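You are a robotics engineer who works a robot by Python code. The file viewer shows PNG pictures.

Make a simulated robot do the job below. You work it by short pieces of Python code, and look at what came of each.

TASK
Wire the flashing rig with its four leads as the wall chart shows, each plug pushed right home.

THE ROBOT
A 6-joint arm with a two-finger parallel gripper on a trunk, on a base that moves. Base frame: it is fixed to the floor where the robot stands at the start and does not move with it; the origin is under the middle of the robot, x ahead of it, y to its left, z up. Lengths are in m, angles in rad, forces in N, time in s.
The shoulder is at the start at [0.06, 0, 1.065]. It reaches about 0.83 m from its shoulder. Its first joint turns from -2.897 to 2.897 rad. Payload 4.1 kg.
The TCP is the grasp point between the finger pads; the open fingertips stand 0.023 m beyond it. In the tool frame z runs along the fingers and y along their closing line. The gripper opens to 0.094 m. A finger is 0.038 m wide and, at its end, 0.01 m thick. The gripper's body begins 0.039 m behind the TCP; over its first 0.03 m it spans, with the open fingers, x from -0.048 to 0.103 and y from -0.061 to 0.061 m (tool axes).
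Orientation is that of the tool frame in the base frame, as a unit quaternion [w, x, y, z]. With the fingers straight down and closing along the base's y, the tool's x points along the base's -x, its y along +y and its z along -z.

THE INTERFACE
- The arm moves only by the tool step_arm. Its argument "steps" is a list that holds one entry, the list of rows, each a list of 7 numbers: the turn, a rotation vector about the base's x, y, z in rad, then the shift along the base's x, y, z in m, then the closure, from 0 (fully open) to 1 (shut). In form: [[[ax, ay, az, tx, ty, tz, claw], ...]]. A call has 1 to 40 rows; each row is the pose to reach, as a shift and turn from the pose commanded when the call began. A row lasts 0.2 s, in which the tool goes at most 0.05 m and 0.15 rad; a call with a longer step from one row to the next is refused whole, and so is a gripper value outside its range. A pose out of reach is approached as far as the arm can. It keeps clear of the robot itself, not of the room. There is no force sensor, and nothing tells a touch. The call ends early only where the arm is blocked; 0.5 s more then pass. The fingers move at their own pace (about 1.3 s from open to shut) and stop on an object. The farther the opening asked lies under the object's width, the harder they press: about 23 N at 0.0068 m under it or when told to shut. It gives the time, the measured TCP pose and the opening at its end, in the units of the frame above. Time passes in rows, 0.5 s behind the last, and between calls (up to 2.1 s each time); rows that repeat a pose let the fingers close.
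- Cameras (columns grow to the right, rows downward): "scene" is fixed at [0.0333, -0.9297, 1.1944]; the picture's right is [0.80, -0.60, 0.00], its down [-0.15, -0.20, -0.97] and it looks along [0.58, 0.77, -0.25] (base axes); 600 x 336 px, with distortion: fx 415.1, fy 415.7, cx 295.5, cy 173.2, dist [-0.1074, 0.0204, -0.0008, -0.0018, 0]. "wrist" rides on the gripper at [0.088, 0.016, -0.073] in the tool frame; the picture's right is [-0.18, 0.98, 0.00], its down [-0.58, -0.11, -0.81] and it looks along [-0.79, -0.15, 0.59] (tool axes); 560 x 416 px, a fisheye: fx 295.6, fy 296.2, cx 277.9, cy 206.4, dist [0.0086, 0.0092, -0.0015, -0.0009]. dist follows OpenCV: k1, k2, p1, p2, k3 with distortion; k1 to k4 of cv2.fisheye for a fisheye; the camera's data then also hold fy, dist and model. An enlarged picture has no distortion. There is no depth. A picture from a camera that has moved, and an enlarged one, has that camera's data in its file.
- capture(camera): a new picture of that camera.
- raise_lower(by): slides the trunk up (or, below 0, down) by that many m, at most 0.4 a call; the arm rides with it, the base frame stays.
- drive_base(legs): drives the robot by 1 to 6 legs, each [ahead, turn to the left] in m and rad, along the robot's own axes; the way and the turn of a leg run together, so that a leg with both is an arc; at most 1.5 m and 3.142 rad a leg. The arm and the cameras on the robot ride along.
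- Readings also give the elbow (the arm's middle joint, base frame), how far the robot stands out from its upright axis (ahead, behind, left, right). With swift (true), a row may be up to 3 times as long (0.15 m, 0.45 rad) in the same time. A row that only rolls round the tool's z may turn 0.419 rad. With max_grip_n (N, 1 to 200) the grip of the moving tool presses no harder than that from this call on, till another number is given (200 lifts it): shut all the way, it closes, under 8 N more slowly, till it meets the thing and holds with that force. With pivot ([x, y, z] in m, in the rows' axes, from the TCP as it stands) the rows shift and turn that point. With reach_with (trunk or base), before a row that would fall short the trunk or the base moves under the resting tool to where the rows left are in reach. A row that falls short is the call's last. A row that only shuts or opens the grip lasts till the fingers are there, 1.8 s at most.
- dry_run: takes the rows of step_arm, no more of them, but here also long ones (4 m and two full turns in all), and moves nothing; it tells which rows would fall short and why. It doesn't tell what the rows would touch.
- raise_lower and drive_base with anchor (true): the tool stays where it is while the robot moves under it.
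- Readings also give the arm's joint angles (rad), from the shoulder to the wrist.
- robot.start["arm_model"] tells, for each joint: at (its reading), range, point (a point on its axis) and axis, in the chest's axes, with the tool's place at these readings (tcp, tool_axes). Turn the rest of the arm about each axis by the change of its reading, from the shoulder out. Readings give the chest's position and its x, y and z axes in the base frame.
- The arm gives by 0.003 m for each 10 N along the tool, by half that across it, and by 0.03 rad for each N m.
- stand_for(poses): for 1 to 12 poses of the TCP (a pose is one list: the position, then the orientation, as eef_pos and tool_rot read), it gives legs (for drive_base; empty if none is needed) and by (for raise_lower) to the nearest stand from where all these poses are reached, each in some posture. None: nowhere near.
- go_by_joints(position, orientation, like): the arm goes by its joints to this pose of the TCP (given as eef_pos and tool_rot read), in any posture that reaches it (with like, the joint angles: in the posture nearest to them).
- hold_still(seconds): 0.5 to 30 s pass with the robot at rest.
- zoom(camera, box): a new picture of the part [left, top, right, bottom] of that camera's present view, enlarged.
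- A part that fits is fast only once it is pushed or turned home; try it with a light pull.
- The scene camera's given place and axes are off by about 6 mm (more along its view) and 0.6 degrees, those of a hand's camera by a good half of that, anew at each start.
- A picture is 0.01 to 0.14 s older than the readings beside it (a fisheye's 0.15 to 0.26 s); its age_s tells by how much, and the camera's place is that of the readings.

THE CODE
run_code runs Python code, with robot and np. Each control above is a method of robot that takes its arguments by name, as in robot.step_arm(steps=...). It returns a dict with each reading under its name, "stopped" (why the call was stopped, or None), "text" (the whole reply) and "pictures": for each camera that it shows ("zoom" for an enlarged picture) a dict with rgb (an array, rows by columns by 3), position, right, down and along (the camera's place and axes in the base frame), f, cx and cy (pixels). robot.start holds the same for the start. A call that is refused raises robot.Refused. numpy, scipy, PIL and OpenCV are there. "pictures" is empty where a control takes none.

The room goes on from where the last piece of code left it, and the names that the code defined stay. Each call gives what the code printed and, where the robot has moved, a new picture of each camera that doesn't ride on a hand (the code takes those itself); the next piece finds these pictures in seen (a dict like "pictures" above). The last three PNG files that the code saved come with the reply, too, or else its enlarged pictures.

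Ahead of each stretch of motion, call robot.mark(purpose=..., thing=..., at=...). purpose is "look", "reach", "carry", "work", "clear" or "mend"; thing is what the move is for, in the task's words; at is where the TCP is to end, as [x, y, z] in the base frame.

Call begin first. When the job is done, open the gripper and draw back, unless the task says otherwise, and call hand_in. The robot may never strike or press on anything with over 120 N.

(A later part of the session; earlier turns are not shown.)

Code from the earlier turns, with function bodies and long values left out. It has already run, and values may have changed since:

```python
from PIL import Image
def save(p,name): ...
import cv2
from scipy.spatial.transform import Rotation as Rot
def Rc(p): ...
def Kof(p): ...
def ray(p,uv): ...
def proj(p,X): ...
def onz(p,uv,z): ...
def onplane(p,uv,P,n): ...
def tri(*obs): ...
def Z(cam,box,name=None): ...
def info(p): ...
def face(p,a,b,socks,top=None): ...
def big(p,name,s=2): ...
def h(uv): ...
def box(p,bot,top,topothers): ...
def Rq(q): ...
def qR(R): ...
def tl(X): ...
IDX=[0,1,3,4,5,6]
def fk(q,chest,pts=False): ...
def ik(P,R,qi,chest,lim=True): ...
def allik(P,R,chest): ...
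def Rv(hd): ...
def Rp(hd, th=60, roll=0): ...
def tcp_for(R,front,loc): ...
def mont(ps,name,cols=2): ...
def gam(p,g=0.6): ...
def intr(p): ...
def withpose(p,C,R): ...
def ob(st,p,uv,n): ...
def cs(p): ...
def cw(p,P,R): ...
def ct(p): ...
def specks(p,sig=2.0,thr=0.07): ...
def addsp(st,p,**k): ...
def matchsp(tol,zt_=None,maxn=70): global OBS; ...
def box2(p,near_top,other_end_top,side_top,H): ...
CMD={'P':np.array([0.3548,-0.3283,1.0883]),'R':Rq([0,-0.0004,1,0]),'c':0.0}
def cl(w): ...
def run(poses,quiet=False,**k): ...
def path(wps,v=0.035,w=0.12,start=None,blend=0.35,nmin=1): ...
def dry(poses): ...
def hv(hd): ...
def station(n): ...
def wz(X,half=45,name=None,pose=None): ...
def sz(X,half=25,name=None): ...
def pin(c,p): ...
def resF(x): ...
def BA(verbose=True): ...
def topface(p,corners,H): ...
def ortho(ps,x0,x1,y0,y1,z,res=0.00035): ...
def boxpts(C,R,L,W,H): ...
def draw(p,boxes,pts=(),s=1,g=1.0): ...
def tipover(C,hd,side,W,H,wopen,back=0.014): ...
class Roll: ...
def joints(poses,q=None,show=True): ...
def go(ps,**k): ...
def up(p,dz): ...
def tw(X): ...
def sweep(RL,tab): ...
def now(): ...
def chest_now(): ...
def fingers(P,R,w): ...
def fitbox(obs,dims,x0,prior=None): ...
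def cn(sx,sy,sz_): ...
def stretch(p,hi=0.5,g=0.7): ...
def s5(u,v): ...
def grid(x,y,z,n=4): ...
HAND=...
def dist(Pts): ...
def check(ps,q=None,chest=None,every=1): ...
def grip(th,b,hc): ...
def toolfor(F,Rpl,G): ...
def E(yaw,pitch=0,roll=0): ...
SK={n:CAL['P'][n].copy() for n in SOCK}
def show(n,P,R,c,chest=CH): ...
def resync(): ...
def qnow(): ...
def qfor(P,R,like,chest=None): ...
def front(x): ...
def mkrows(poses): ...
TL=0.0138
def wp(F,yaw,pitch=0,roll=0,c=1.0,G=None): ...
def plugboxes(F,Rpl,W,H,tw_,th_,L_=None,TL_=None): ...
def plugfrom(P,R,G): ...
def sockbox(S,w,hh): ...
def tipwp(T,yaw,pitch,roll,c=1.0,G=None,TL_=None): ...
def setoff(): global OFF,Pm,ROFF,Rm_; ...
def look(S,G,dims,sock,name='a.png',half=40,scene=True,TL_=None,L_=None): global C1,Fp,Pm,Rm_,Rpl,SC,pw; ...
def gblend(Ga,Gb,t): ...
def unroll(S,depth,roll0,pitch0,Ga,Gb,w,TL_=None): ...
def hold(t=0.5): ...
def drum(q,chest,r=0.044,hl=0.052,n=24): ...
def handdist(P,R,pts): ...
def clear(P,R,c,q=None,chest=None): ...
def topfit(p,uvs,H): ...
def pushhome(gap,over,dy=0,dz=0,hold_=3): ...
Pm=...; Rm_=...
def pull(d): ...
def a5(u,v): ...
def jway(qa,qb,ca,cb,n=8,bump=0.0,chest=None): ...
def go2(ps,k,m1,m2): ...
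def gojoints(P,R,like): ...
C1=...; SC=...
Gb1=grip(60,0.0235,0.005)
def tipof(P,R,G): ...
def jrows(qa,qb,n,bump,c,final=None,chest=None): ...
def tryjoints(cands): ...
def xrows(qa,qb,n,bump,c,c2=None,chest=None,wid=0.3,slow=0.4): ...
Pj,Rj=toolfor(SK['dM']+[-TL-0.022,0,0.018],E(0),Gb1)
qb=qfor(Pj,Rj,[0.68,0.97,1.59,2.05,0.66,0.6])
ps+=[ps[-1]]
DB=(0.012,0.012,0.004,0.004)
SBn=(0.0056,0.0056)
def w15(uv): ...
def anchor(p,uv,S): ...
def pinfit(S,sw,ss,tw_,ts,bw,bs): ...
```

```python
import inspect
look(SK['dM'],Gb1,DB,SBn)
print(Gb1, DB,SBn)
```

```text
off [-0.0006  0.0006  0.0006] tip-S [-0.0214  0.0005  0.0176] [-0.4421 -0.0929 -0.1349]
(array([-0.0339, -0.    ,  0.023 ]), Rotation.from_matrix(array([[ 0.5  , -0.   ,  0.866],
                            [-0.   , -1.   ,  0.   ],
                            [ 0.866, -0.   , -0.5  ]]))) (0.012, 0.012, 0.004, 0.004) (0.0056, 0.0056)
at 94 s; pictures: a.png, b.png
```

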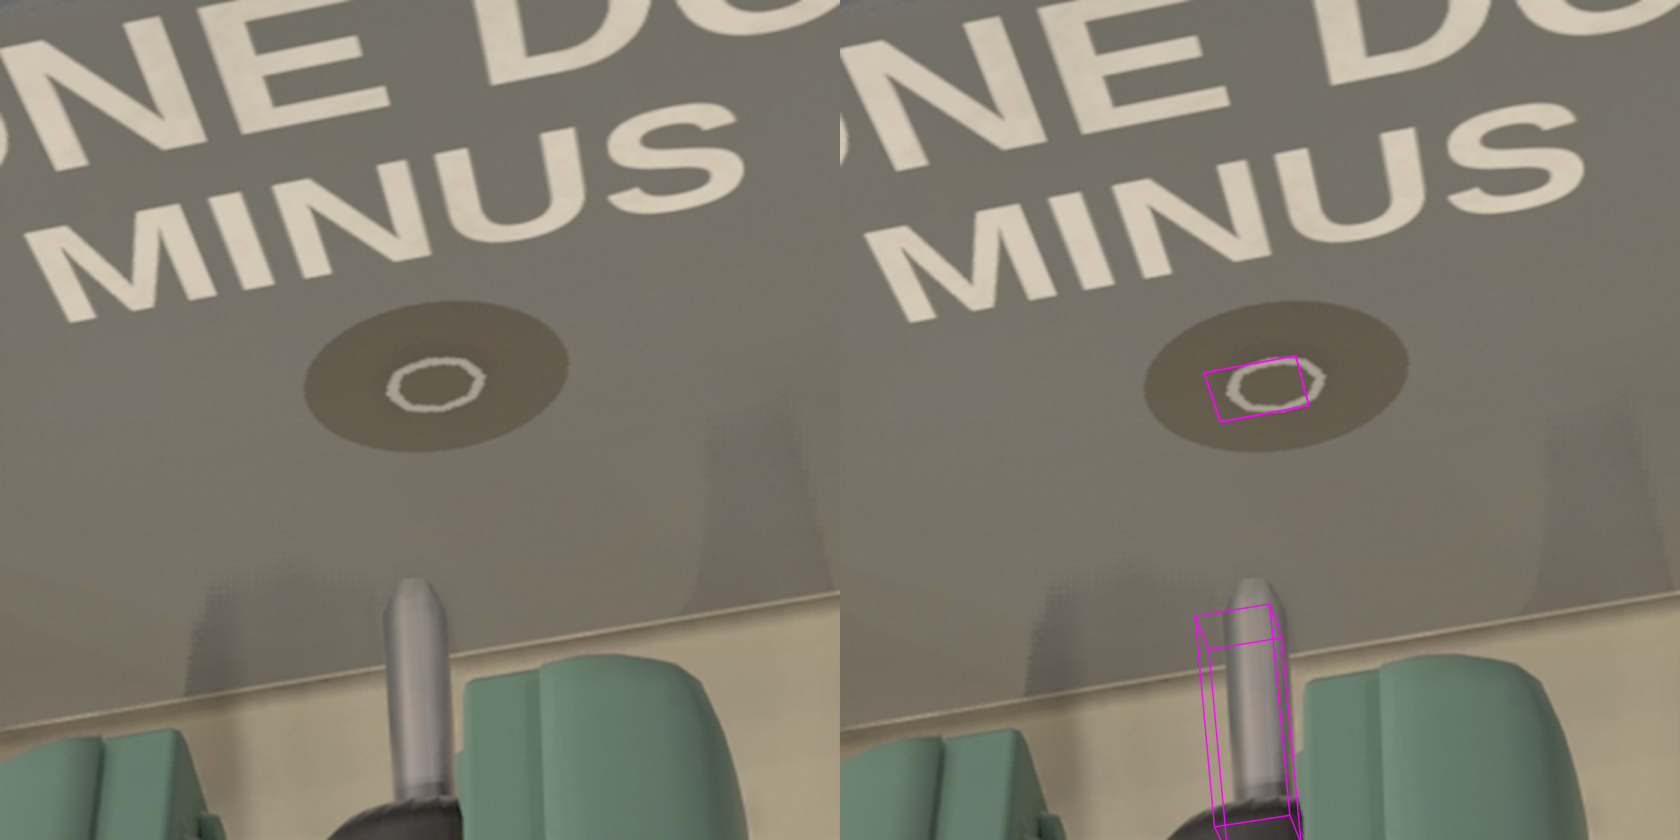

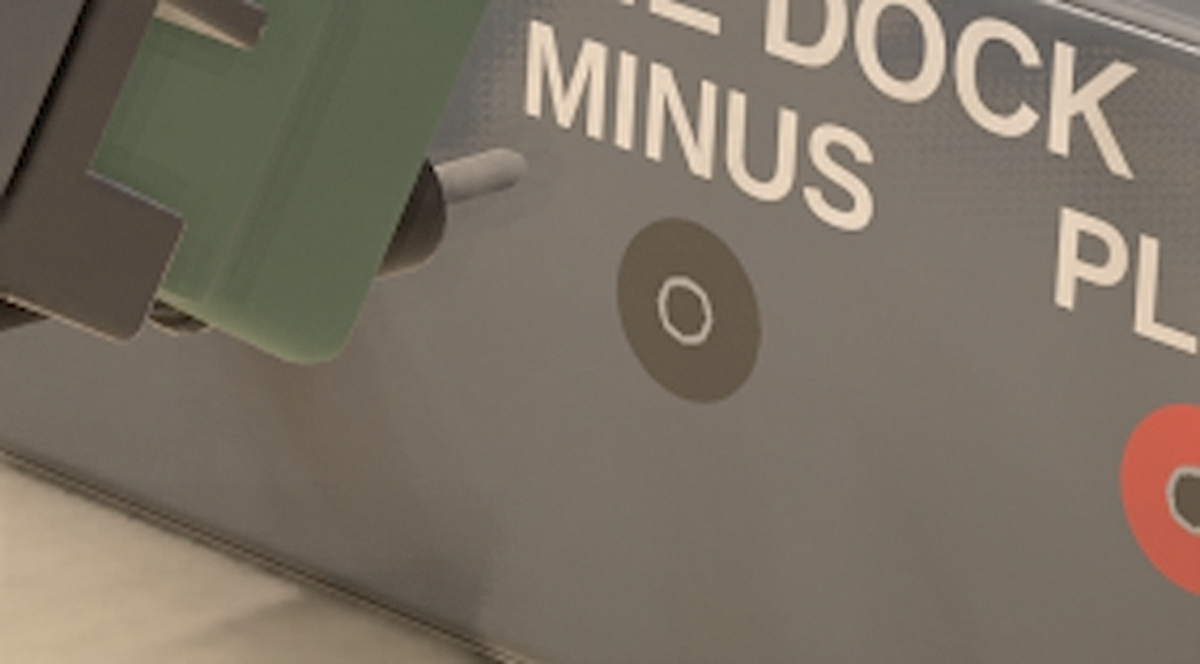

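```python
S=SK['dM'];Gg=Gb1
ps=path([tipwp(S+[-0.008,0,0],1.0,-1.0,0),tipwp(S+[-0.002,0,0],1.0,-1.0,0)],v=0.008,w=0.1)
a=ps[-1]
ps=ps+[tipwp(S+[d,0,0],1.0,-1.0,0) for d in (0.0005,0.003,0.005,0.005)]
check(ps,every=3)
robot.mark(purpose='carry',thing='black lead plug into dock MINUS',at=[float(v) for v in ps[-1][0]])
go(ps)
look(S,Gb1,DB,SBn)
```

```text
0 [ 0.695 -0.311  0.878] [0.71 0.89 1.68 2.05 0.69 0.57] dq 0.01   [(38.3, 'finger', 'dock'), (50.2, 'finger', 'table')]
3 [ 0.707 -0.312  0.862] [0.7  0.96 1.62 2.04 0.71 0.58] dq 0.03   [(26.8, 'finger', 'dock'), (34.4, 'finger', 'table')]
6 [ 0.716 -0.313  0.861] [0.69 0.98 1.58 2.03 0.69 0.6 ] dq 0.01   [(17.6, 'finger', 'dock'), (33.4, 'finger', 'table')]
9 [ 0.72  -0.313  0.861] [0.69 0.99 1.56 2.03 0.69 0.61] dq 0.00   [(13.1, 'finger', 'dock'), (33.4, 'finger', 'table')]
t 96.7 stopped None rows 10 cmd [ 0.7203 -0.3125  0.8612] meas-cmd mm [-0.4  1.7  1. ] rot mrad [-1.8 10.  -3.9] fk-cmd [-0.5 -0.3  0.7] [-2.4  7.4 -4.3] open 0.0107 q [0.686, 0.981, 0.0, 1.567, 2.028, 0.677, 0.609] [-0.495, 0.095]
off [-0.0009  0.0005  0.0015] tip-S [ 0.0045 -0.0001  0.0004] [ 1.0529 -0.5126 -0.249 ]
at 97 s; pictures: scene, a.png, b.png
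```

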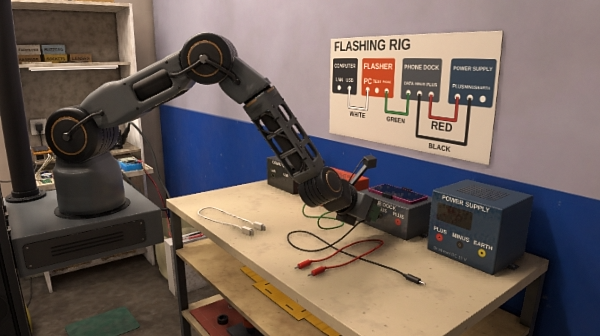

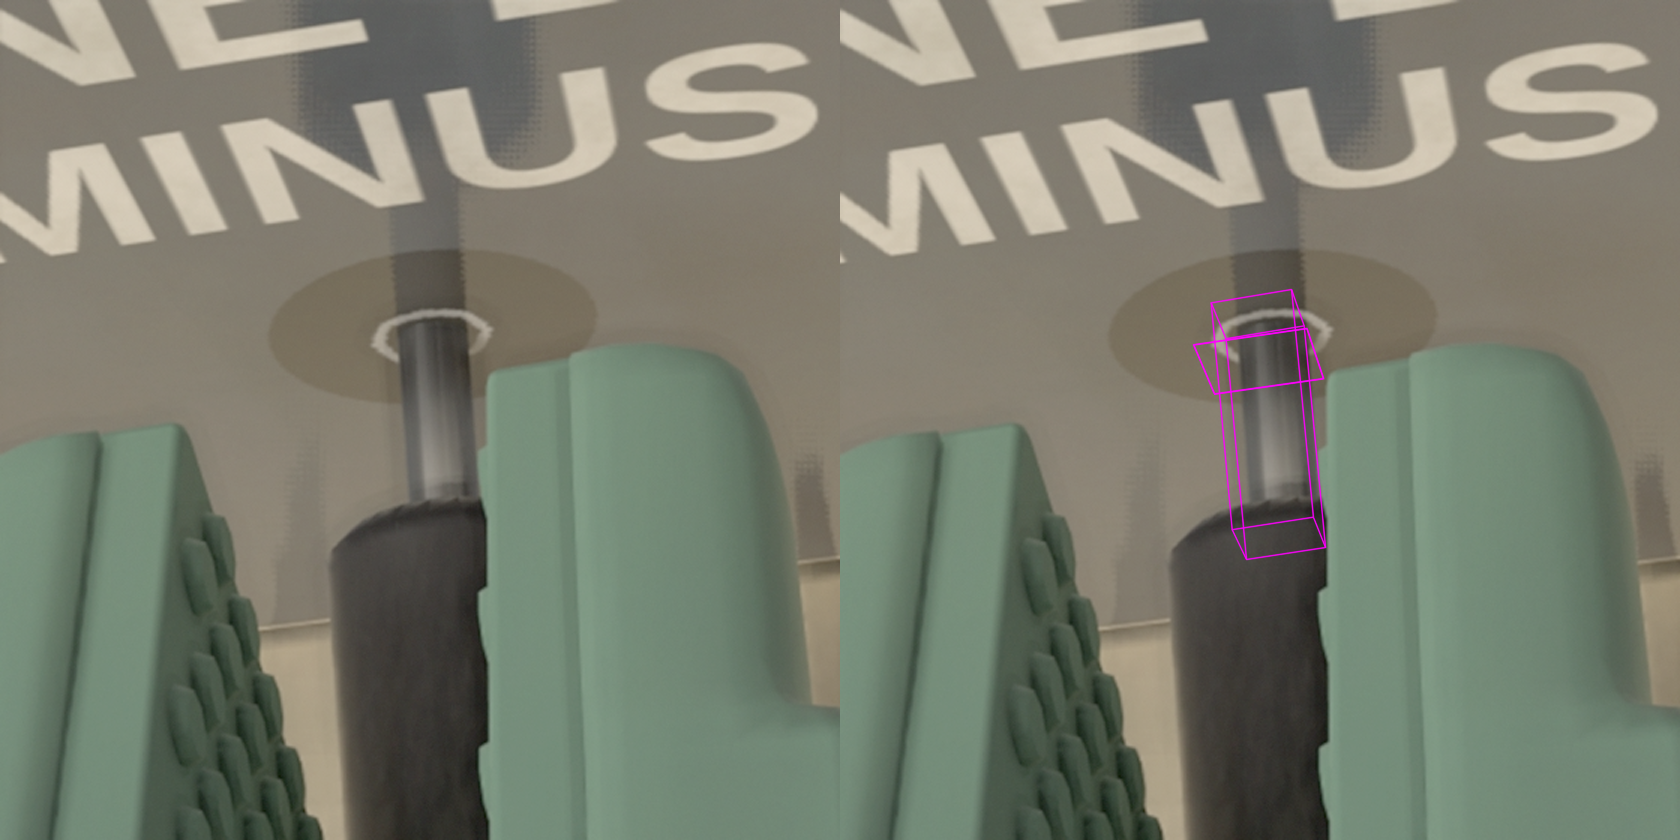

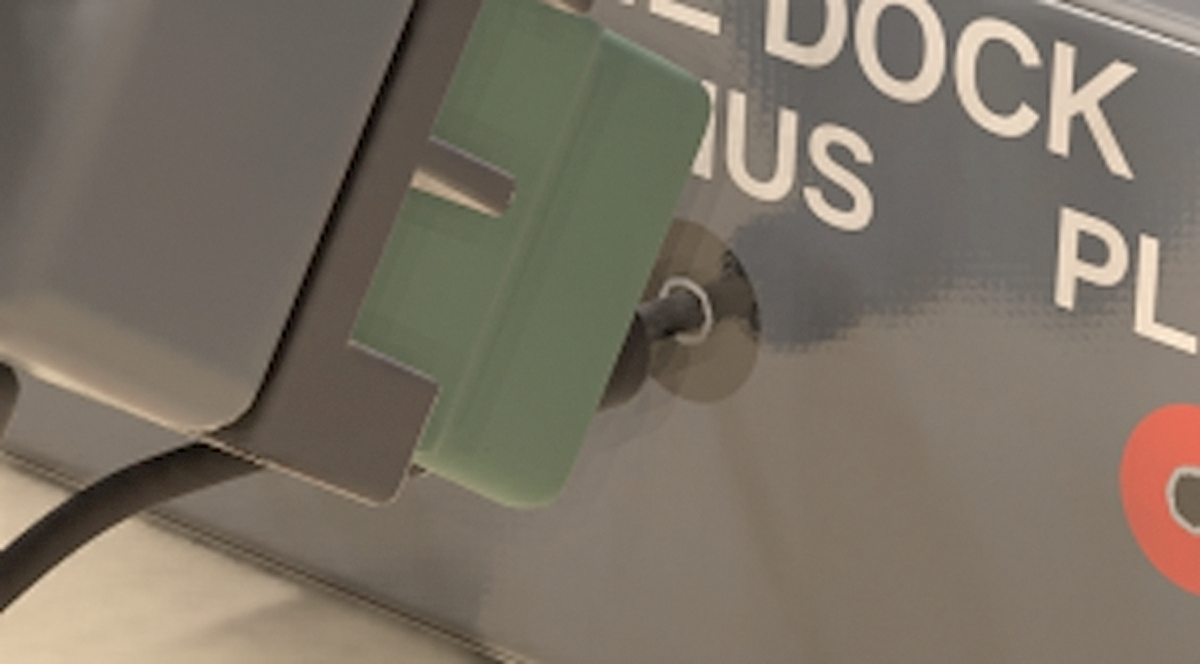

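```python
ps=pushhome(0.0093,0.008,hold_=2)[2:]
robot.mark(purpose='work',thing='press black plug home in dock MINUS',at=[float(v) for v in CMD['P']+[0.0093,0,0]])
go(ps)
look(S,Gb1,DB,SBn)
```

```text
t 98.3 stopped None rows 8 cmd [ 0.7376 -0.3125  0.8612] meas-cmd mm [-7.5  0.2  1.7] rot mrad [ 4.4 12.8 -2.6] fk-cmd [-7.  -1.4 -1.2] [ 4.9 16.7 -4.4] open 0.0107 q [0.674, 1.004, 0.0, 1.517, 1.997, 0.654, 0.661] [-0.495, 0.095]
off [-0.0076 -0.0007  0.0004] tip-S [ 0.0149 -0.0012 -0.0009] [ 1.0685 -0.111   0.1565]
at 98 s; pictures: scene, a.png, b.png
```

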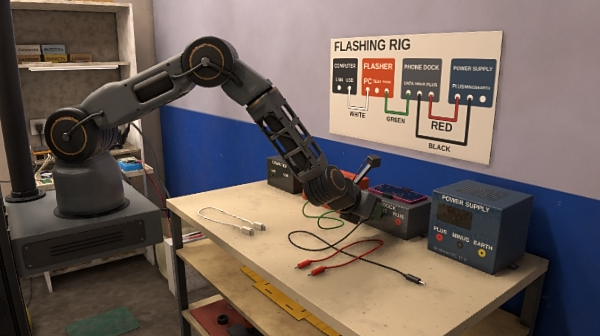

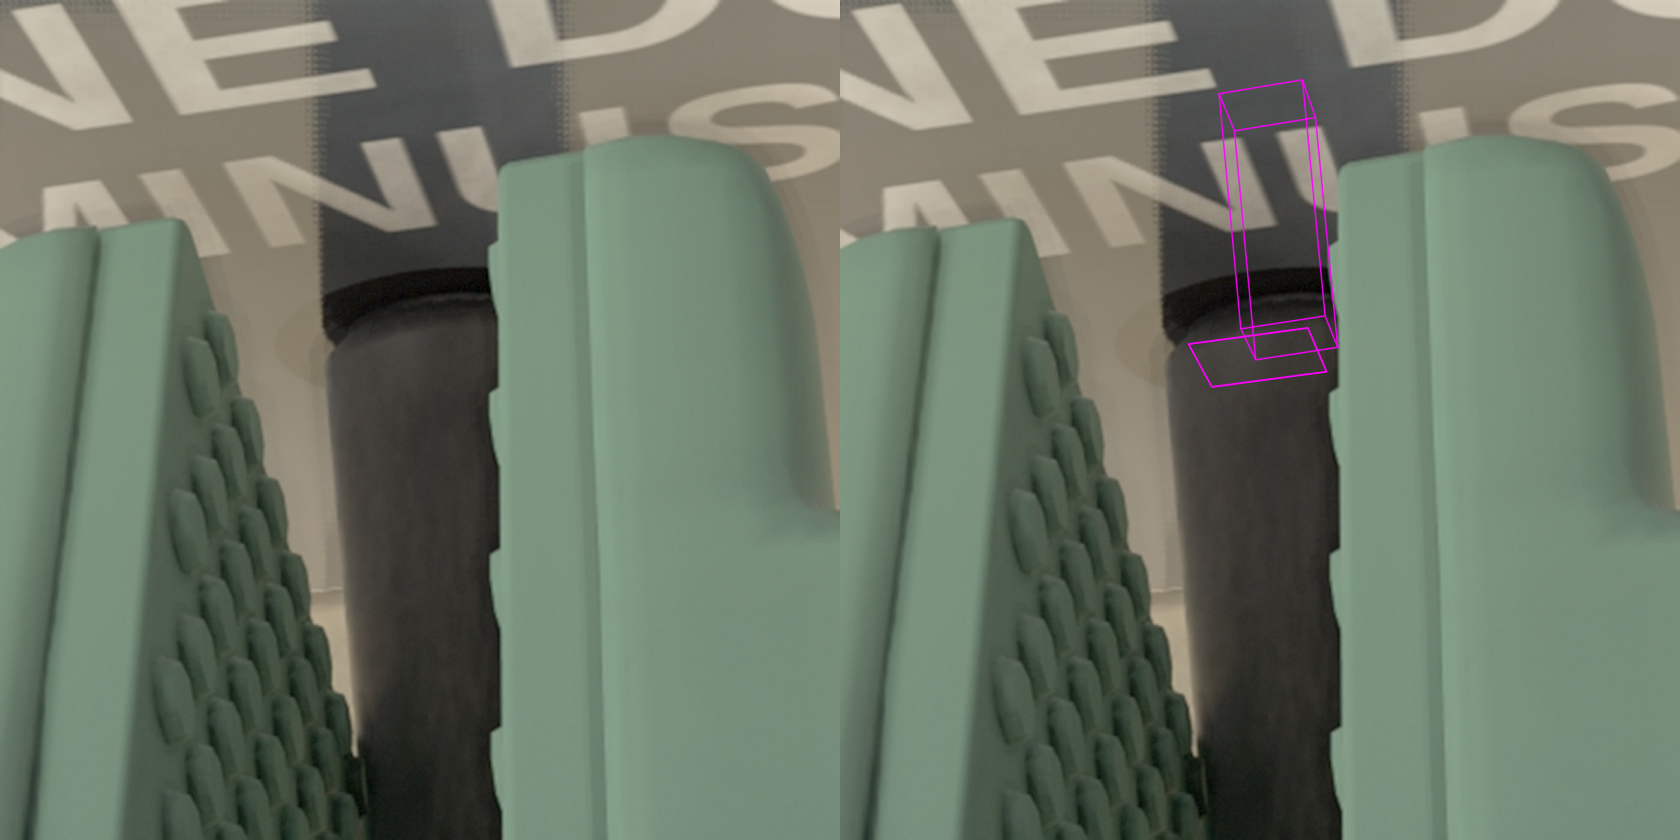

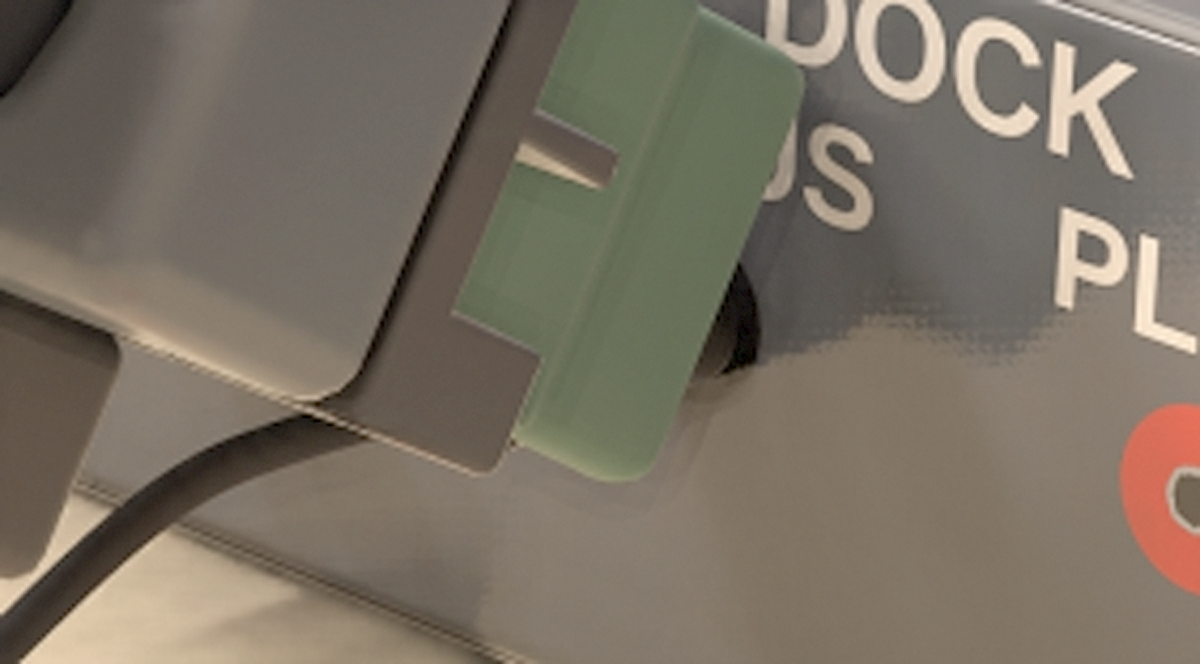

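```python
Cpush=C1;SCpush=SC
ps=pull(0.009)
robot.mark(purpose='work',thing='light pull on black plug in dock MINUS',at=[float(v) for v in ps[-1][0]])
go(ps)
look(S,Gb1,DB,SBn)
```

```text
t 99.4 stopped None rows 5 cmd [ 0.7286 -0.3125  0.8612] meas-cmd mm [ 0.7  0.3 -0.3] rot mrad [ 0.1 -1.6 -2.9] fk-cmd [ 0.5 -0.4  0. ] [-1.5  0.1 -5.3] open 0.0107 q [0.675, 1.0, 0.0, 1.532, 2.03, 0.67, 0.623] [-0.495, 0.095]
off [0.0002 0.     0.0006] tip-S [ 0.014  -0.0006 -0.    ] [ 1.0321 -1.015  -0.1866]
at 99 s; pictures: scene, a.png, b.png
```

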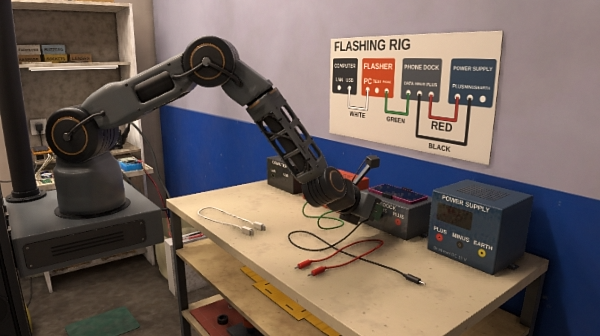

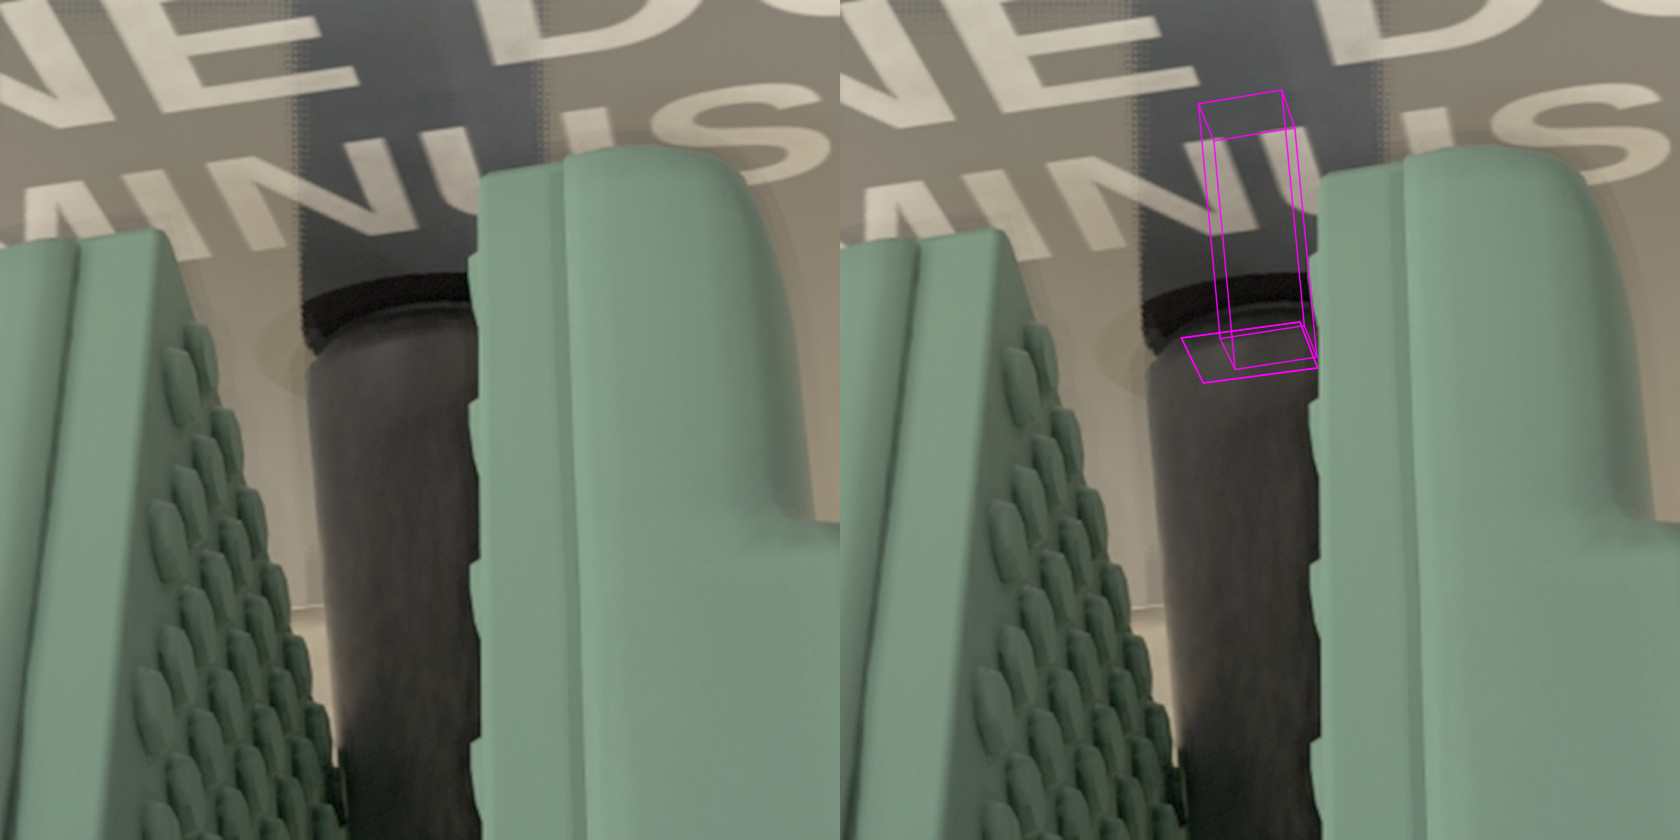

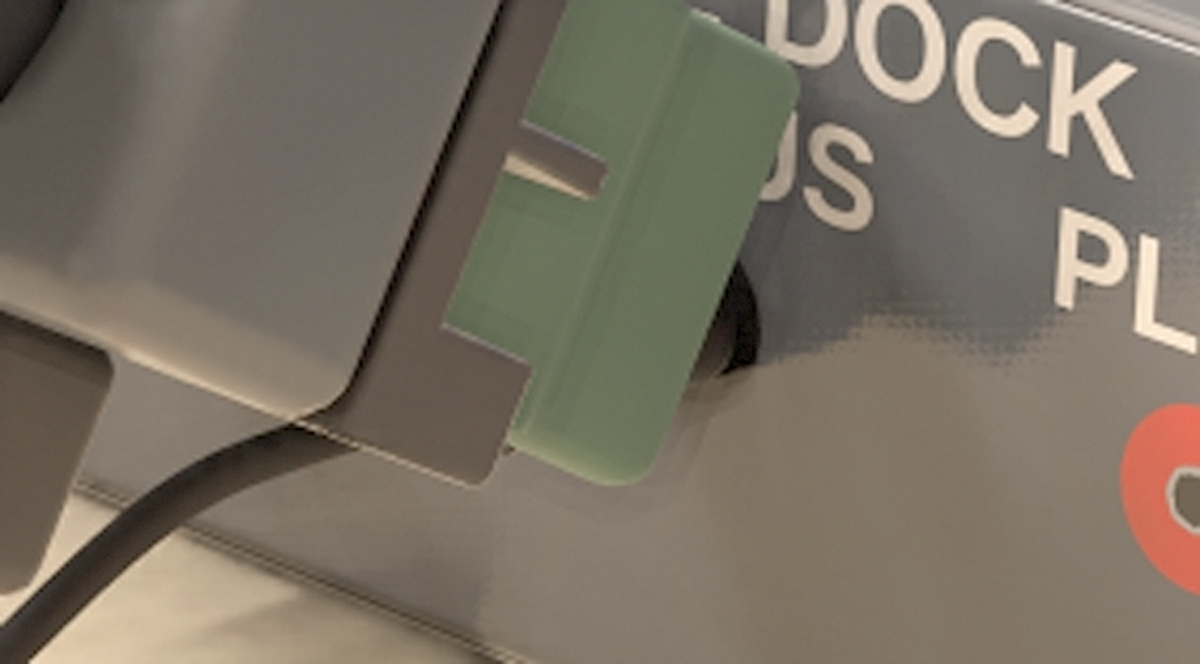

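```python
def circ(C,r,n=48): 
    a=np.linspace(0,2*np.pi,n+1);return np.array(C)+np.c_[0*a,r*np.cos(a),r*np.sin(a)]
def drawc(p,curves,s=2,g=0.45):
    im=np.ascontiguousarray(cv2.resize(gam(p,g),None,fx=s,fy=s,interpolation=cv2.INTER_CUBIC))
    for X,col in curves:
        uv=(((proj(p,X)+0.5)*s-0.5)*16).astype(np.int32);cv2.polylines(im,[uv],False,col,1,cv2.LINE_AA,4)
    return im
pc_,e=anchor(cs(SC),h((685,311)),S)
print(e)
A_=drawc(pc_,[],2,0.4);B_=drawc(pc_,[(circ(S,0.008),(0,255,255)),(circ(S,0.006),(255,0,255)),(circ(S-[0.001,0,0],0.006),(255,255,0))],2,0.4)
mont([cv2.resize(x[180:440,600:860],None,fx=3,fy=3,interpolation=cv2.INTER_CUBIC) for x in (A_,B_)],'b.png')
```

```text
[ 0.0001 -0.0001  0.0001]
at 99 s; pictures: b.png
```

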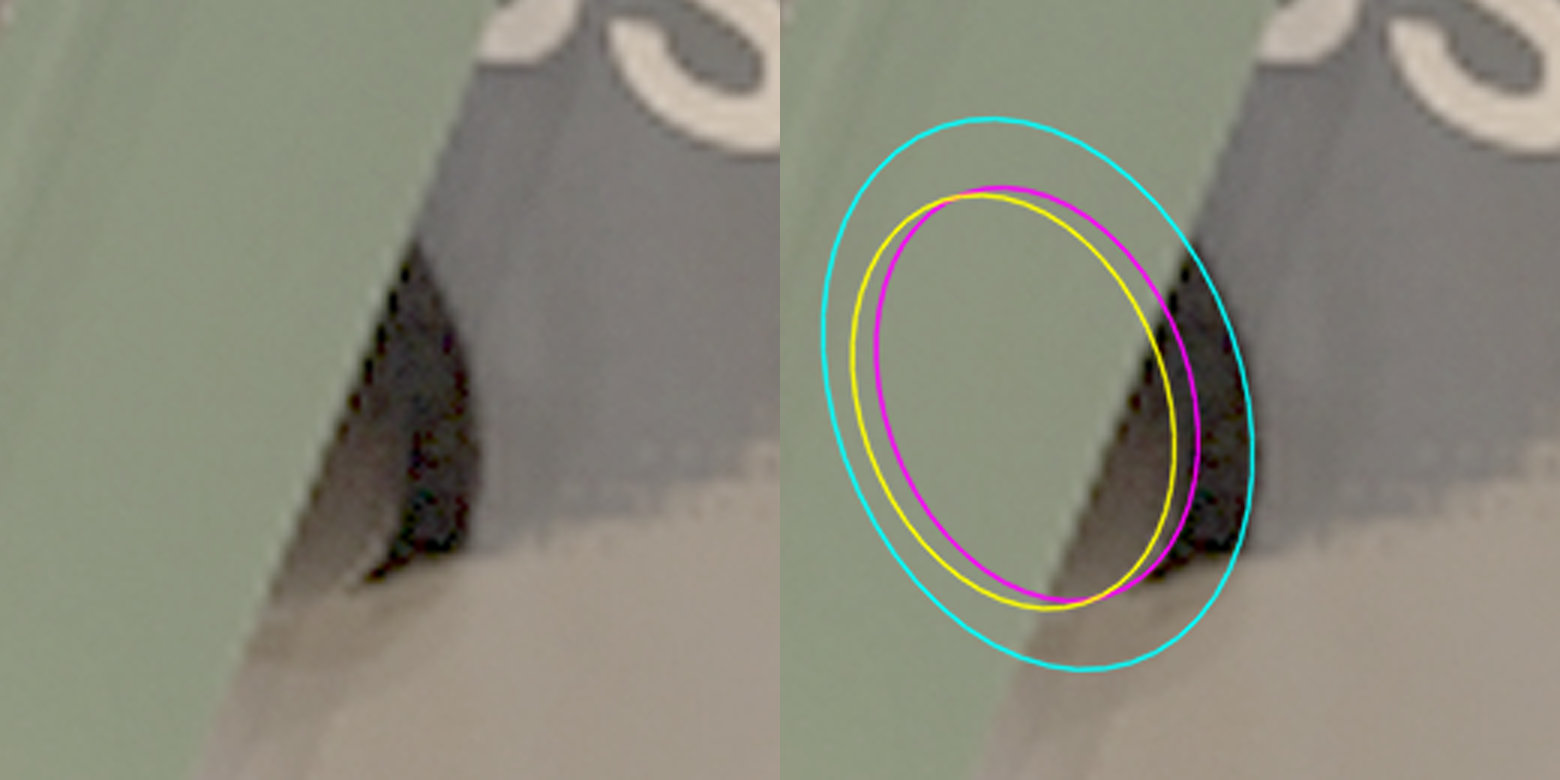

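```python
Fb2=np.array([0.6246,-0.5355,0.806])
Sb2=sz(Fb2+[0,0.008,0],22)
Rb2=E(-84.4)
Image.fromarray(draw(cs(Sb2),plugboxes(Fb2,Rb2,*DB),s=2,g=0.7)).save('b.png')
So=Z('scene',[270,190,470,300]);Image.fromarray(draw(cs(So),[],s=2.5,g=0.8)).save('a.png')
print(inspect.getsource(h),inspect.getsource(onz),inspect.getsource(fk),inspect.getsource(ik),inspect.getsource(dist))
print(HAND.keys(),{k:(v.min(0),v.max(0)) for k,v in HAND.items()})
```

```text
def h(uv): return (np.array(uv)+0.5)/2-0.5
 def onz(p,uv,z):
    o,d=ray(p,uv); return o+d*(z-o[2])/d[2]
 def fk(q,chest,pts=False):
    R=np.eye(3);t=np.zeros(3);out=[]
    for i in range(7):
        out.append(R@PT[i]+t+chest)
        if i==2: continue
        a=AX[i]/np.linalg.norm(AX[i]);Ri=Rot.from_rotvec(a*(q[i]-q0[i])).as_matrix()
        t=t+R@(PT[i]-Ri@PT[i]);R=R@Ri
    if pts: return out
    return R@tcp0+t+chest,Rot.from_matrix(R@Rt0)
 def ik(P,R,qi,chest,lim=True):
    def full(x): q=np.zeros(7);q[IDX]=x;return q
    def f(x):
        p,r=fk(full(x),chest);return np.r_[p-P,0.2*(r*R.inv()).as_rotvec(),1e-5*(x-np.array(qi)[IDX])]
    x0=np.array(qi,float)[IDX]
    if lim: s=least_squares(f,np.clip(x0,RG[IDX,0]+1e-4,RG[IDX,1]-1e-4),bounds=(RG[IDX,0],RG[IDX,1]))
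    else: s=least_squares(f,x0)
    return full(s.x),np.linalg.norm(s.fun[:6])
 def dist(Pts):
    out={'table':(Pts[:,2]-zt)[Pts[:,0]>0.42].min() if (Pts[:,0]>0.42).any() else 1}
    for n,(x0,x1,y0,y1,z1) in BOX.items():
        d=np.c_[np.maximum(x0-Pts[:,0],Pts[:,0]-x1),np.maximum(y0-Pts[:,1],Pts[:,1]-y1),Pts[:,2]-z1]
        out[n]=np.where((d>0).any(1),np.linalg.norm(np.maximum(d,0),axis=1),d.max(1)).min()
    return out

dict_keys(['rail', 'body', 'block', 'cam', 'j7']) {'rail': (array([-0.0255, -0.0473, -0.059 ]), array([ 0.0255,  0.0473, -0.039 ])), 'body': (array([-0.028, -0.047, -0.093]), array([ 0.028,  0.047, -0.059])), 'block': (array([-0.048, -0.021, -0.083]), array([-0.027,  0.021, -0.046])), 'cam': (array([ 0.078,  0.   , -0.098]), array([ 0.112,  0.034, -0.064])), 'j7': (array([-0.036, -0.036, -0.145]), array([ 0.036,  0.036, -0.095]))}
at 99 s; pictures: b.png, a.png
```

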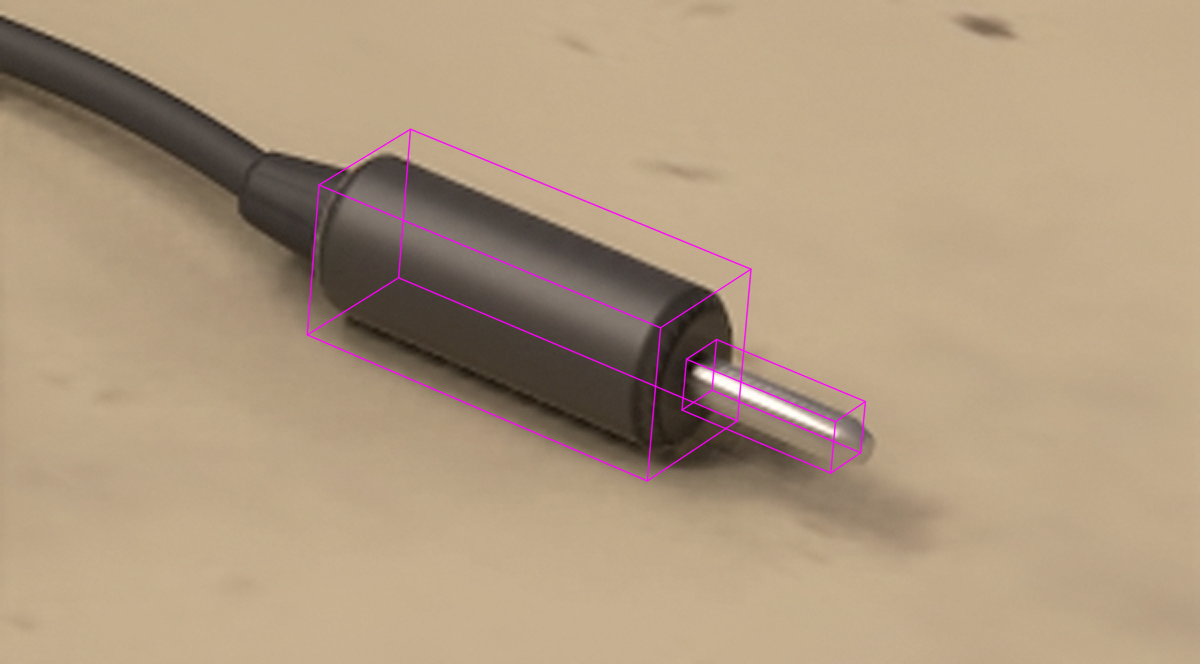

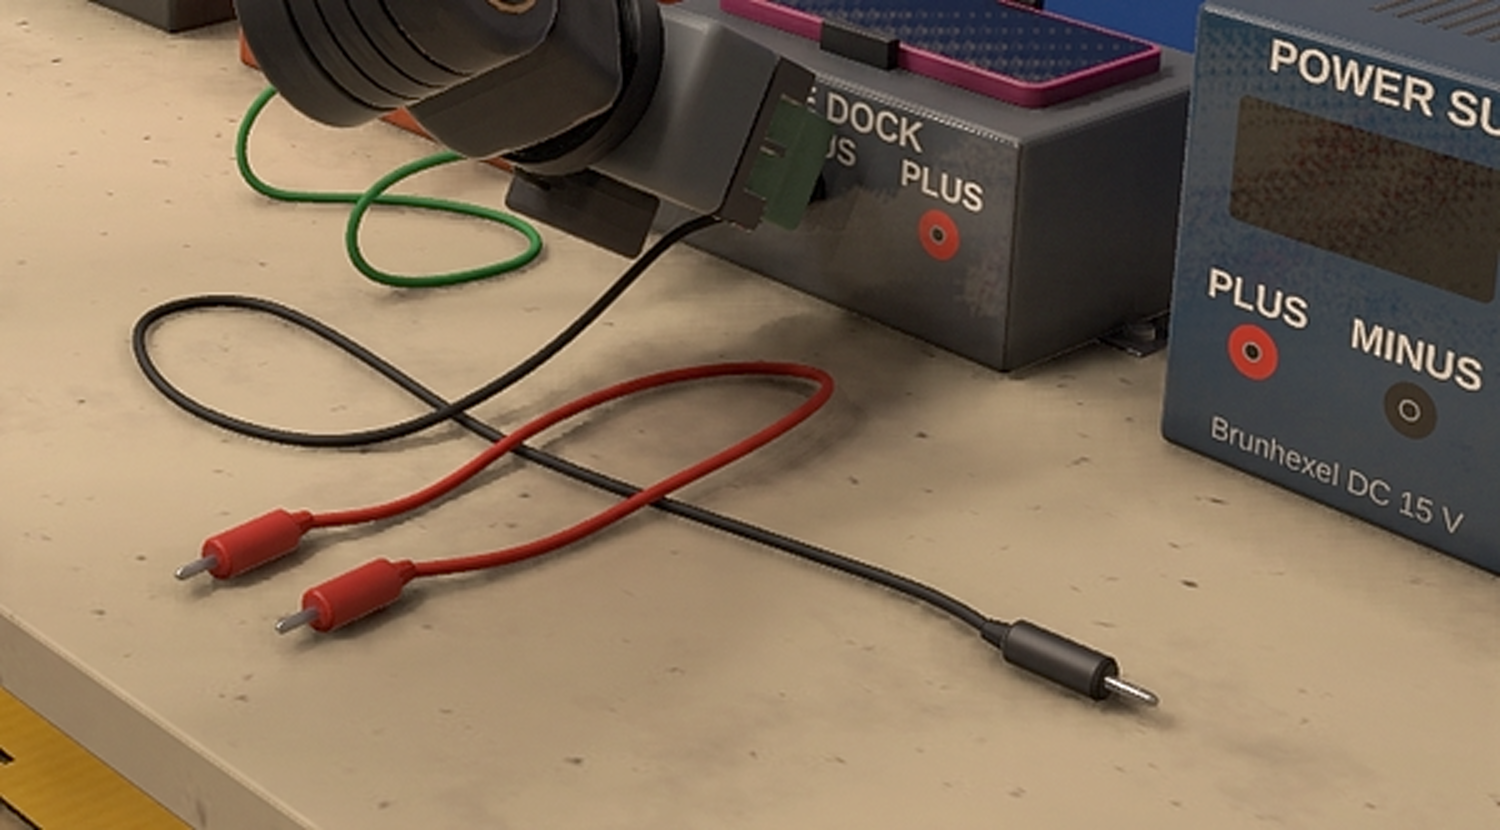

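```python
def xrows2(A,qa,B,qb,n,bump,wid=0.3,slow=0.4,e0=True,e1=True):
    """joint-space way from pose A (P,R,c) to pose B across J6=0"""
    chest=chest_now();Pa,Ra=fk(qa,chest);Pb,Rb=fk(qb,chest)
    dPa,dPb=A[0]-Pa,B[0]-Pb;dRa,dRb=(A[1]*Ra.inv()).as_rotvec(),(B[1]*Rb.inv()).as_rotvec()
    T=np.linspace(0,1,401);j6=qa[5]+(qb[5]-qa[5])*T
    s=np.r_[0,np.cumsum(np.clip((np.abs(j6[1:])/wid)**2,0,1))];s/=s[-1]
    tau=np.r_[0,np.cumsum(1+slow*np.exp(-(j6[1:]/0.15)**2))];tau/=tau[-1]
    ea=min(0.5,2.0/n) if e0 else 0;eb=min(0.5,2.0/n) if e1 else 0
    tt=np.linspace(0,1,401);vel=np.minimum(np.minimum(tt/ea if ea else 1+0*tt,(1-tt)/eb if eb else 1+0*tt),1);pr=np.r_[0,np.cumsum((vel[1:]+vel[:-1])/2)];pr/=pr[-1]
    out=[]
    for i in range(n):
        t=np.interp(np.interp((i+1)/n,tt,pr),tau,T);q=qa+(qb-qa)*t;ss=np.interp(t,T,s)
        q[[4,6]]=qa[[4,6]]+(qb[[4,6]]-qa[[4,6]])*ss;q[1]-=bump*np.sin(np.pi*t)
        P,R=fk(q,chest);out.append((P+dPa+(dPb-dPa)*t,Rot.from_rotvec(dRa+(dRb-dRa)*t)*R,A[2]+(B[2]-A[2])*t))
    return out
def steps(ps):
    pv=(CMD['P'],CMD['R']);o=[]
    for P,R,c in ps: o.append((round(np.linalg.norm(P-pv[0])*1e3),round((R*pv[1].inv()).magnitude(),2)));pv=(P,R)
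    print(o)
Fb2=np.array([0.6245,-0.5353,0.806]);hb2=-84.6
Gb2=grip(60,0.0235,0.005)
c28=cl(0.028)
Pg,Rg=toolfor(Fb2,E(hb2),Gb2);Hv=(Pg+[0,0,0.022],Rg,c28)
qb=qfor(Hv[0],Rg,[0.69,1.14,1.31,1.31,-0.68,2.36]);print(qb)
P0=CMD['P']+[0.0011,0,0];R0=CMD['R']
rel=[(P0,R0,c28),(P0,R0,c28),(P0+[-0.002,0,0.006],R0,c28),(P0+[-0.009,0,0.022],R0,c28)]
qa=qfor(rel[-1][0],R0,[0.675,1.0,1.53,2.03,0.67,0.62])
xr=xrows2(rel[-1],qa,Hv,qb,18,0.11,e0=False)
ps=rel+xr+[xr[-1]]
steps(ps);check(ps);dry(ps)
for roll in (0,-15,-25,-35,-45):
    for d in (-0.02,0.0138+0.008):
        P,R,c=tipwp(SK['pM']+[d,0,0],0,0,roll,1,Gb2)
        q,e=ik(P,R,[0.86,1.37,0,0.76,1.57,0.55,0.76],chest_now());print(roll,d,np.round(q[IDX],2),round(e,4),clear(P,R,0.88,q,chest_now())[:3])
```

```text
[ 0.6859  1.1312  0.      1.2729  1.3868 -0.6766  2.273 ]
[(1, 0.0), (0, 0.0), (6, 0.0), (17, 0.0), (11, 0.11), (12, 0.11), (13, 0.12), (14, 0.12), (15, 0.11), (15, 0.09), (13, 0.07), (12, 0.06), (11, 0.06), (12, 0.06), (13, 0.07), (15, 0.09), (15, 0.12), (15, 0.13), (14, 0.13), (13, 0.13), (9, 0.1), (3, 0.03), (0, 0.0)]
0 [ 0.73  -0.313  0.861] [0.68 1.   1.53 2.02 0.67 0.63] dq 0.01   [(3.4, 'finger', 'dock'), (33.4, 'finger', 'table')]
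1 [ 0.73  -0.313  0.861] [0.68 1.   1.53 2.02 0.67 0.63] dq 0.00   [(3.4, 'finger', 'dock'), (33.4, 'finger', 'table')]
2 [ 0.728 -0.313  0.867] [0.68 0.98 1.54 2.01 0.67 0.64] dq 0.02   [(5.4, 'finger', 'dock'), (39.4, 'finger', 'table')]
3 [ 0.721 -0.313  0.883] [0.69 0.93 1.58 1.99 0.67 0.65] dq 0.05   [(12.4, 'finger', 'dock'), (55.4, 'finger', 'table')]
4 [ 0.719 -0.323  0.883] [0.69 0.92 1.56 1.94 0.59 0.8 ] dq 0.15   [(12.7, 'finger', 'dock'), (53.1, 'finger', 'table')]
5 [ 0.717 -0.335  0.883] [0.69 0.92 1.55 1.88 0.5  0.95] dq 0.15   [(12.6, 'finger', 'dock'), (52.1, 'finger', 'table')]
6 [ 0.715 -0.348  0.884] [0.69 0.91 1.53 1.83 0.42 1.09] dq 0.15   [(13.4, 'finger', 'dock'), (52.3, 'finger', 'table')]
7 [ 0.711 -0.362  0.886] [0.69 0.9  1.51 1.77 0.33 1.24] dq 0.15   [(15.3, 'finger', 'dock'), (53.2, 'finger', 'table')]
8 [ 0.707 -0.376  0.887] [0.69 0.9  1.49 1.73 0.25 1.36] dq 0.13   [(18.1, 'finger', 'dock'), (54.6, 'finger', 'table')]
9 [ 0.703 -0.391  0.889] [0.69 0.91 1.47 1.7  0.17 1.43] dq 0.08   [(21.7, 'finger', 'dock'), (52.7, 'finger', 'psu')]
10 [ 0.699 -0.403  0.889] [0.69 0.91 1.45 1.69 0.09 1.45] dq 0.07   [(26.3, 'finger', 'dock'), (51.2, 'finger', 'psu')]
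11 [ 0.694 -0.414  0.889] [0.69 0.92 1.44 1.69 0.03 1.46] dq 0.06   [(35.1, 'finger', 'dock'), (46.9, 'finger', 'psu')]
12 [ 0.689 -0.424  0.888] [ 0.69  0.93  1.42  1.69 -0.03  1.46] dq 0.06   [(43.8, 'finger', 'psu'), (46.0, 'finger', 'dock')]
13 [ 0.683 -0.433  0.885] [ 0.69  0.94  1.41  1.69 -0.1   1.46] dq 0.06   [(43.7, 'finger', 'psu'), (54.2, 'finger', 'table')]
14 [ 0.676 -0.444  0.881] [ 0.69  0.95  1.39  1.68 -0.17  1.49] dq 0.07   [(48.9, 'finger', 'psu'), (49.4, 'finger', 'table')]
15 [ 0.667 -0.454  0.876] [ 0.69  0.98  1.37  1.66 -0.25  1.56] dq 0.08   [(43.6, 'finger', 'table'), (58.6, 'finger', 'psu')]
16 [ 0.657 -0.465  0.87 ] [ 0.69  1.    1.35  1.61 -0.33  1.69] dq 0.13   [(38.2, 'finger', 'table'), (64.0, 'block', 'table')]
17 [ 0.648 -0.476  0.865] [ 0.69  1.03  1.33  1.55 -0.42  1.83] dq 0.15   [(33.0, 'finger', 'table'), (55.9, 'block', 'table')]
18 [ 0.638 -0.485  0.86 ] [ 0.69  1.06  1.31  1.5  -0.51  1.98] dq 0.15   [(28.5, 'finger', 'table'), (47.6, 'block', 'table')]
19 [ 0.63  -0.494  0.855] [ 0.69  1.1   1.29  1.44 -0.59  2.13] dq 0.15   [(24.9, 'finger', 'table'), (39.5, 'block', 'table')]
20 [ 0.623 -0.5    0.852] [ 0.69  1.12  1.28  1.4  -0.66  2.24] dq 0.11   [(23.3, 'finger', 'table'), (34.0, 'block', 'table')]
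21 [ 0.621 -0.502  0.851] [ 0.69  1.13  1.27  1.39 -0.68  2.27] dq 0.04   [(23.0, 'finger', 'table'), (32.4, 'block', 'table')]
22 [ 0.621 -0.502  0.851] [ 0.69  1.13  1.27  1.39 -0.68  2.27] dq 0.00   [(23.0, 'finger', 'table'), (32.4, 'block', 'table')]
every row is in reach
0 -0.02 [0.97 1.63 0.22 1.12 0.92 1.6 ] 0.0 [(34.0, 'finger', 'table'), (37.4, 'finger', 'psu'), (43.4, 'block', 'table')]
0 0.0218 [0.91 1.63 0.22 1.13 0.82 1.63] 0.0198 [(-4.4, 'finger', 'psu'), (34.0, 'finger', 'table'), (43.4, 'block', 'table')]
-15 -0.02 [0.95 1.37 0.75 1.42 0.69 1.  ] 0.0 [(30.2, 'finger', 'table'), (37.4, 'finger', 'psu'), (37.9, 'block', 'table')]
-15 0.0218 [0.89 1.64 0.22 1.13 0.72 1.4 ] 0.0019 [(-4.4, 'finger', 'psu'), (30.2, 'finger', 'table'), (37.9, 'block', 'table')]
-25 -0.02 [0.93 1.31 0.89 1.64 0.61 0.63] 0.0 [(27.9, 'finger', 'table'), (34.2, 'block', 'table'), (37.4, 'finger', 'psu')]
-25 0.0218 [0.88 1.46 0.58 1.43 0.57 0.92] 0.0 [(-4.4, 'finger', 'psu'), (27.9, 'finger', 'table'), (34.2, 'block', 'table')]
-35 -0.02 [0.91 1.28 0.99 1.89 0.57 0.24] 0.0 [(26.0, 'finger', 'table'), (28.6, 'rail', 'table'), (30.6, 'block', 'table')]
-35 0.0218 [0.86 1.4  0.73 1.73 0.5  0.47] 0.0 [(-4.4, 'finger', 'psu'), (26.0, 'finger', 'table'), (28.6, 'rail', 'table')]
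-45 -0.02 [ 0.9   1.27  1.05  2.15  0.58 -0.15] 0.0 [(20.0, 'rail', 'table'), (24.5, 'finger', 'table'), (25.7, 'body', 'table')]
-45 0.0218 [0.84 1.38 0.82 2.04 0.49 0.02] 0.0 [(-4.4, 'finger', 'psu'), (20.0, 'rail', 'table'), (24.5, 'finger', 'table')]
at 99 s; pictures: scene
```

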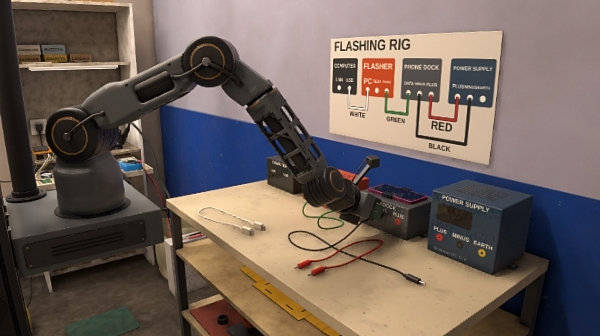

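```python
P0=CMD['P'].copy()
rel=[(P0,R0,c28),(P0+[-0.001,0,0.005],R0,c28),(P0+[-0.004,0,0.016],R0,c28),(P0+[-0.009,-0.002,0.029],R0,c28)]
qa=qfor(rel[-1][0],R0,[0.675,1.0,1.53,2.03,0.67,0.62])
xr=xrows2(rel[-1],qa,Hv,qb,18,0.10,e0=False)
ps=rel+xr+[xr[-1]]
check(ps,every=4)
robot.mark(purpose='clear',thing='black plug in dock MINUS',at=[float(v) for v in rel[-1][0]])
r=go(rel[:1],quiet=True)
print(r['opening'],r['time_s'])
robot.mark(purpose='reach',thing='far plug of the black lead',at=[float(v) for v in Pg])
go(ps[1:])
Pm,Rm_=now();print(Pm-CMD['P'],(Rm_*CMD['R'].inv()).as_rotvec())
C1=wz(Fb2+Rb2.apply([-0.008,0,0]),55,pose=(Pm,Rm_));pw=cw(C1,Pm,Rm_)
Image.fromarray(draw(pw,plugboxes(Fb2,E(hb2),*DB),s=1.5,g=0.6)).save('a.png')
SC=sz(SK['dM']-[0.01,0,0],20);pc_,e=anchor(cs(SC),h((685,311)),SK['dM'])
Image.fromarray(drawc(pc_,[],2,0.5)).save('b.png')
```

```text
0 [ 0.729 -0.313  0.861] [0.68 1.   1.53 2.02 0.67 0.63] dq 0.01   [(4.5, 'finger', 'dock'), (33.4, 'finger', 'table')]
4 [ 0.718 -0.325  0.888] [0.69 0.91 1.57 1.92 0.59 0.82] dq 0.14   [(14.0, 'finger', 'dock'), (58.5, 'finger', 'table')]
8 [ 0.705 -0.378  0.887] [0.69 0.9  1.49 1.72 0.24 1.38] dq 0.13   [(20.0, 'finger', 'dock'), (54.7, 'finger', 'table')]
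12 [ 0.687 -0.424  0.885] [ 0.69  0.93  1.42  1.68 -0.03  1.46] dq 0.06   [(45.0, 'finger', 'psu'), (47.8, 'finger', 'dock')]
16 [ 0.656 -0.465  0.868] [ 0.69  1.01  1.35  1.6  -0.33  1.7 ] dq 0.13   [(36.0, 'finger', 'table'), (61.9, 'block', 'table')]
20 [ 0.623 -0.5    0.852] [ 0.69  1.12  1.28  1.4  -0.66  2.24] dq 0.11   [(23.1, 'finger', 'table'), (33.9, 'block', 'table')]
22 [ 0.621 -0.502  0.851] [ 0.69  1.13  1.27  1.39 -0.68  2.27] dq 0.00   [(23.0, 'finger', 'table'), (32.4, 'block', 'table')]
0.0278 100.2
t 104.9 stopped None rows 22 cmd [ 0.6213 -0.5015  0.851 ] meas-cmd mm [-0.4 -1.7 -0.7] rot mrad [2.  2.1 2.6] fk-cmd [ 0.3 -2.2  0.4] [0.3 1.4 2.8] open 0.0278 q [0.689, 1.134, 0.0, 1.265, 1.389, -0.672, 2.264] [-0.495, 0.095]
[-0.0003 -0.0018  0.0007] [0.0008 0.0017 0.0028]
at 105 s; pictures: scene, a.png, b.png
```

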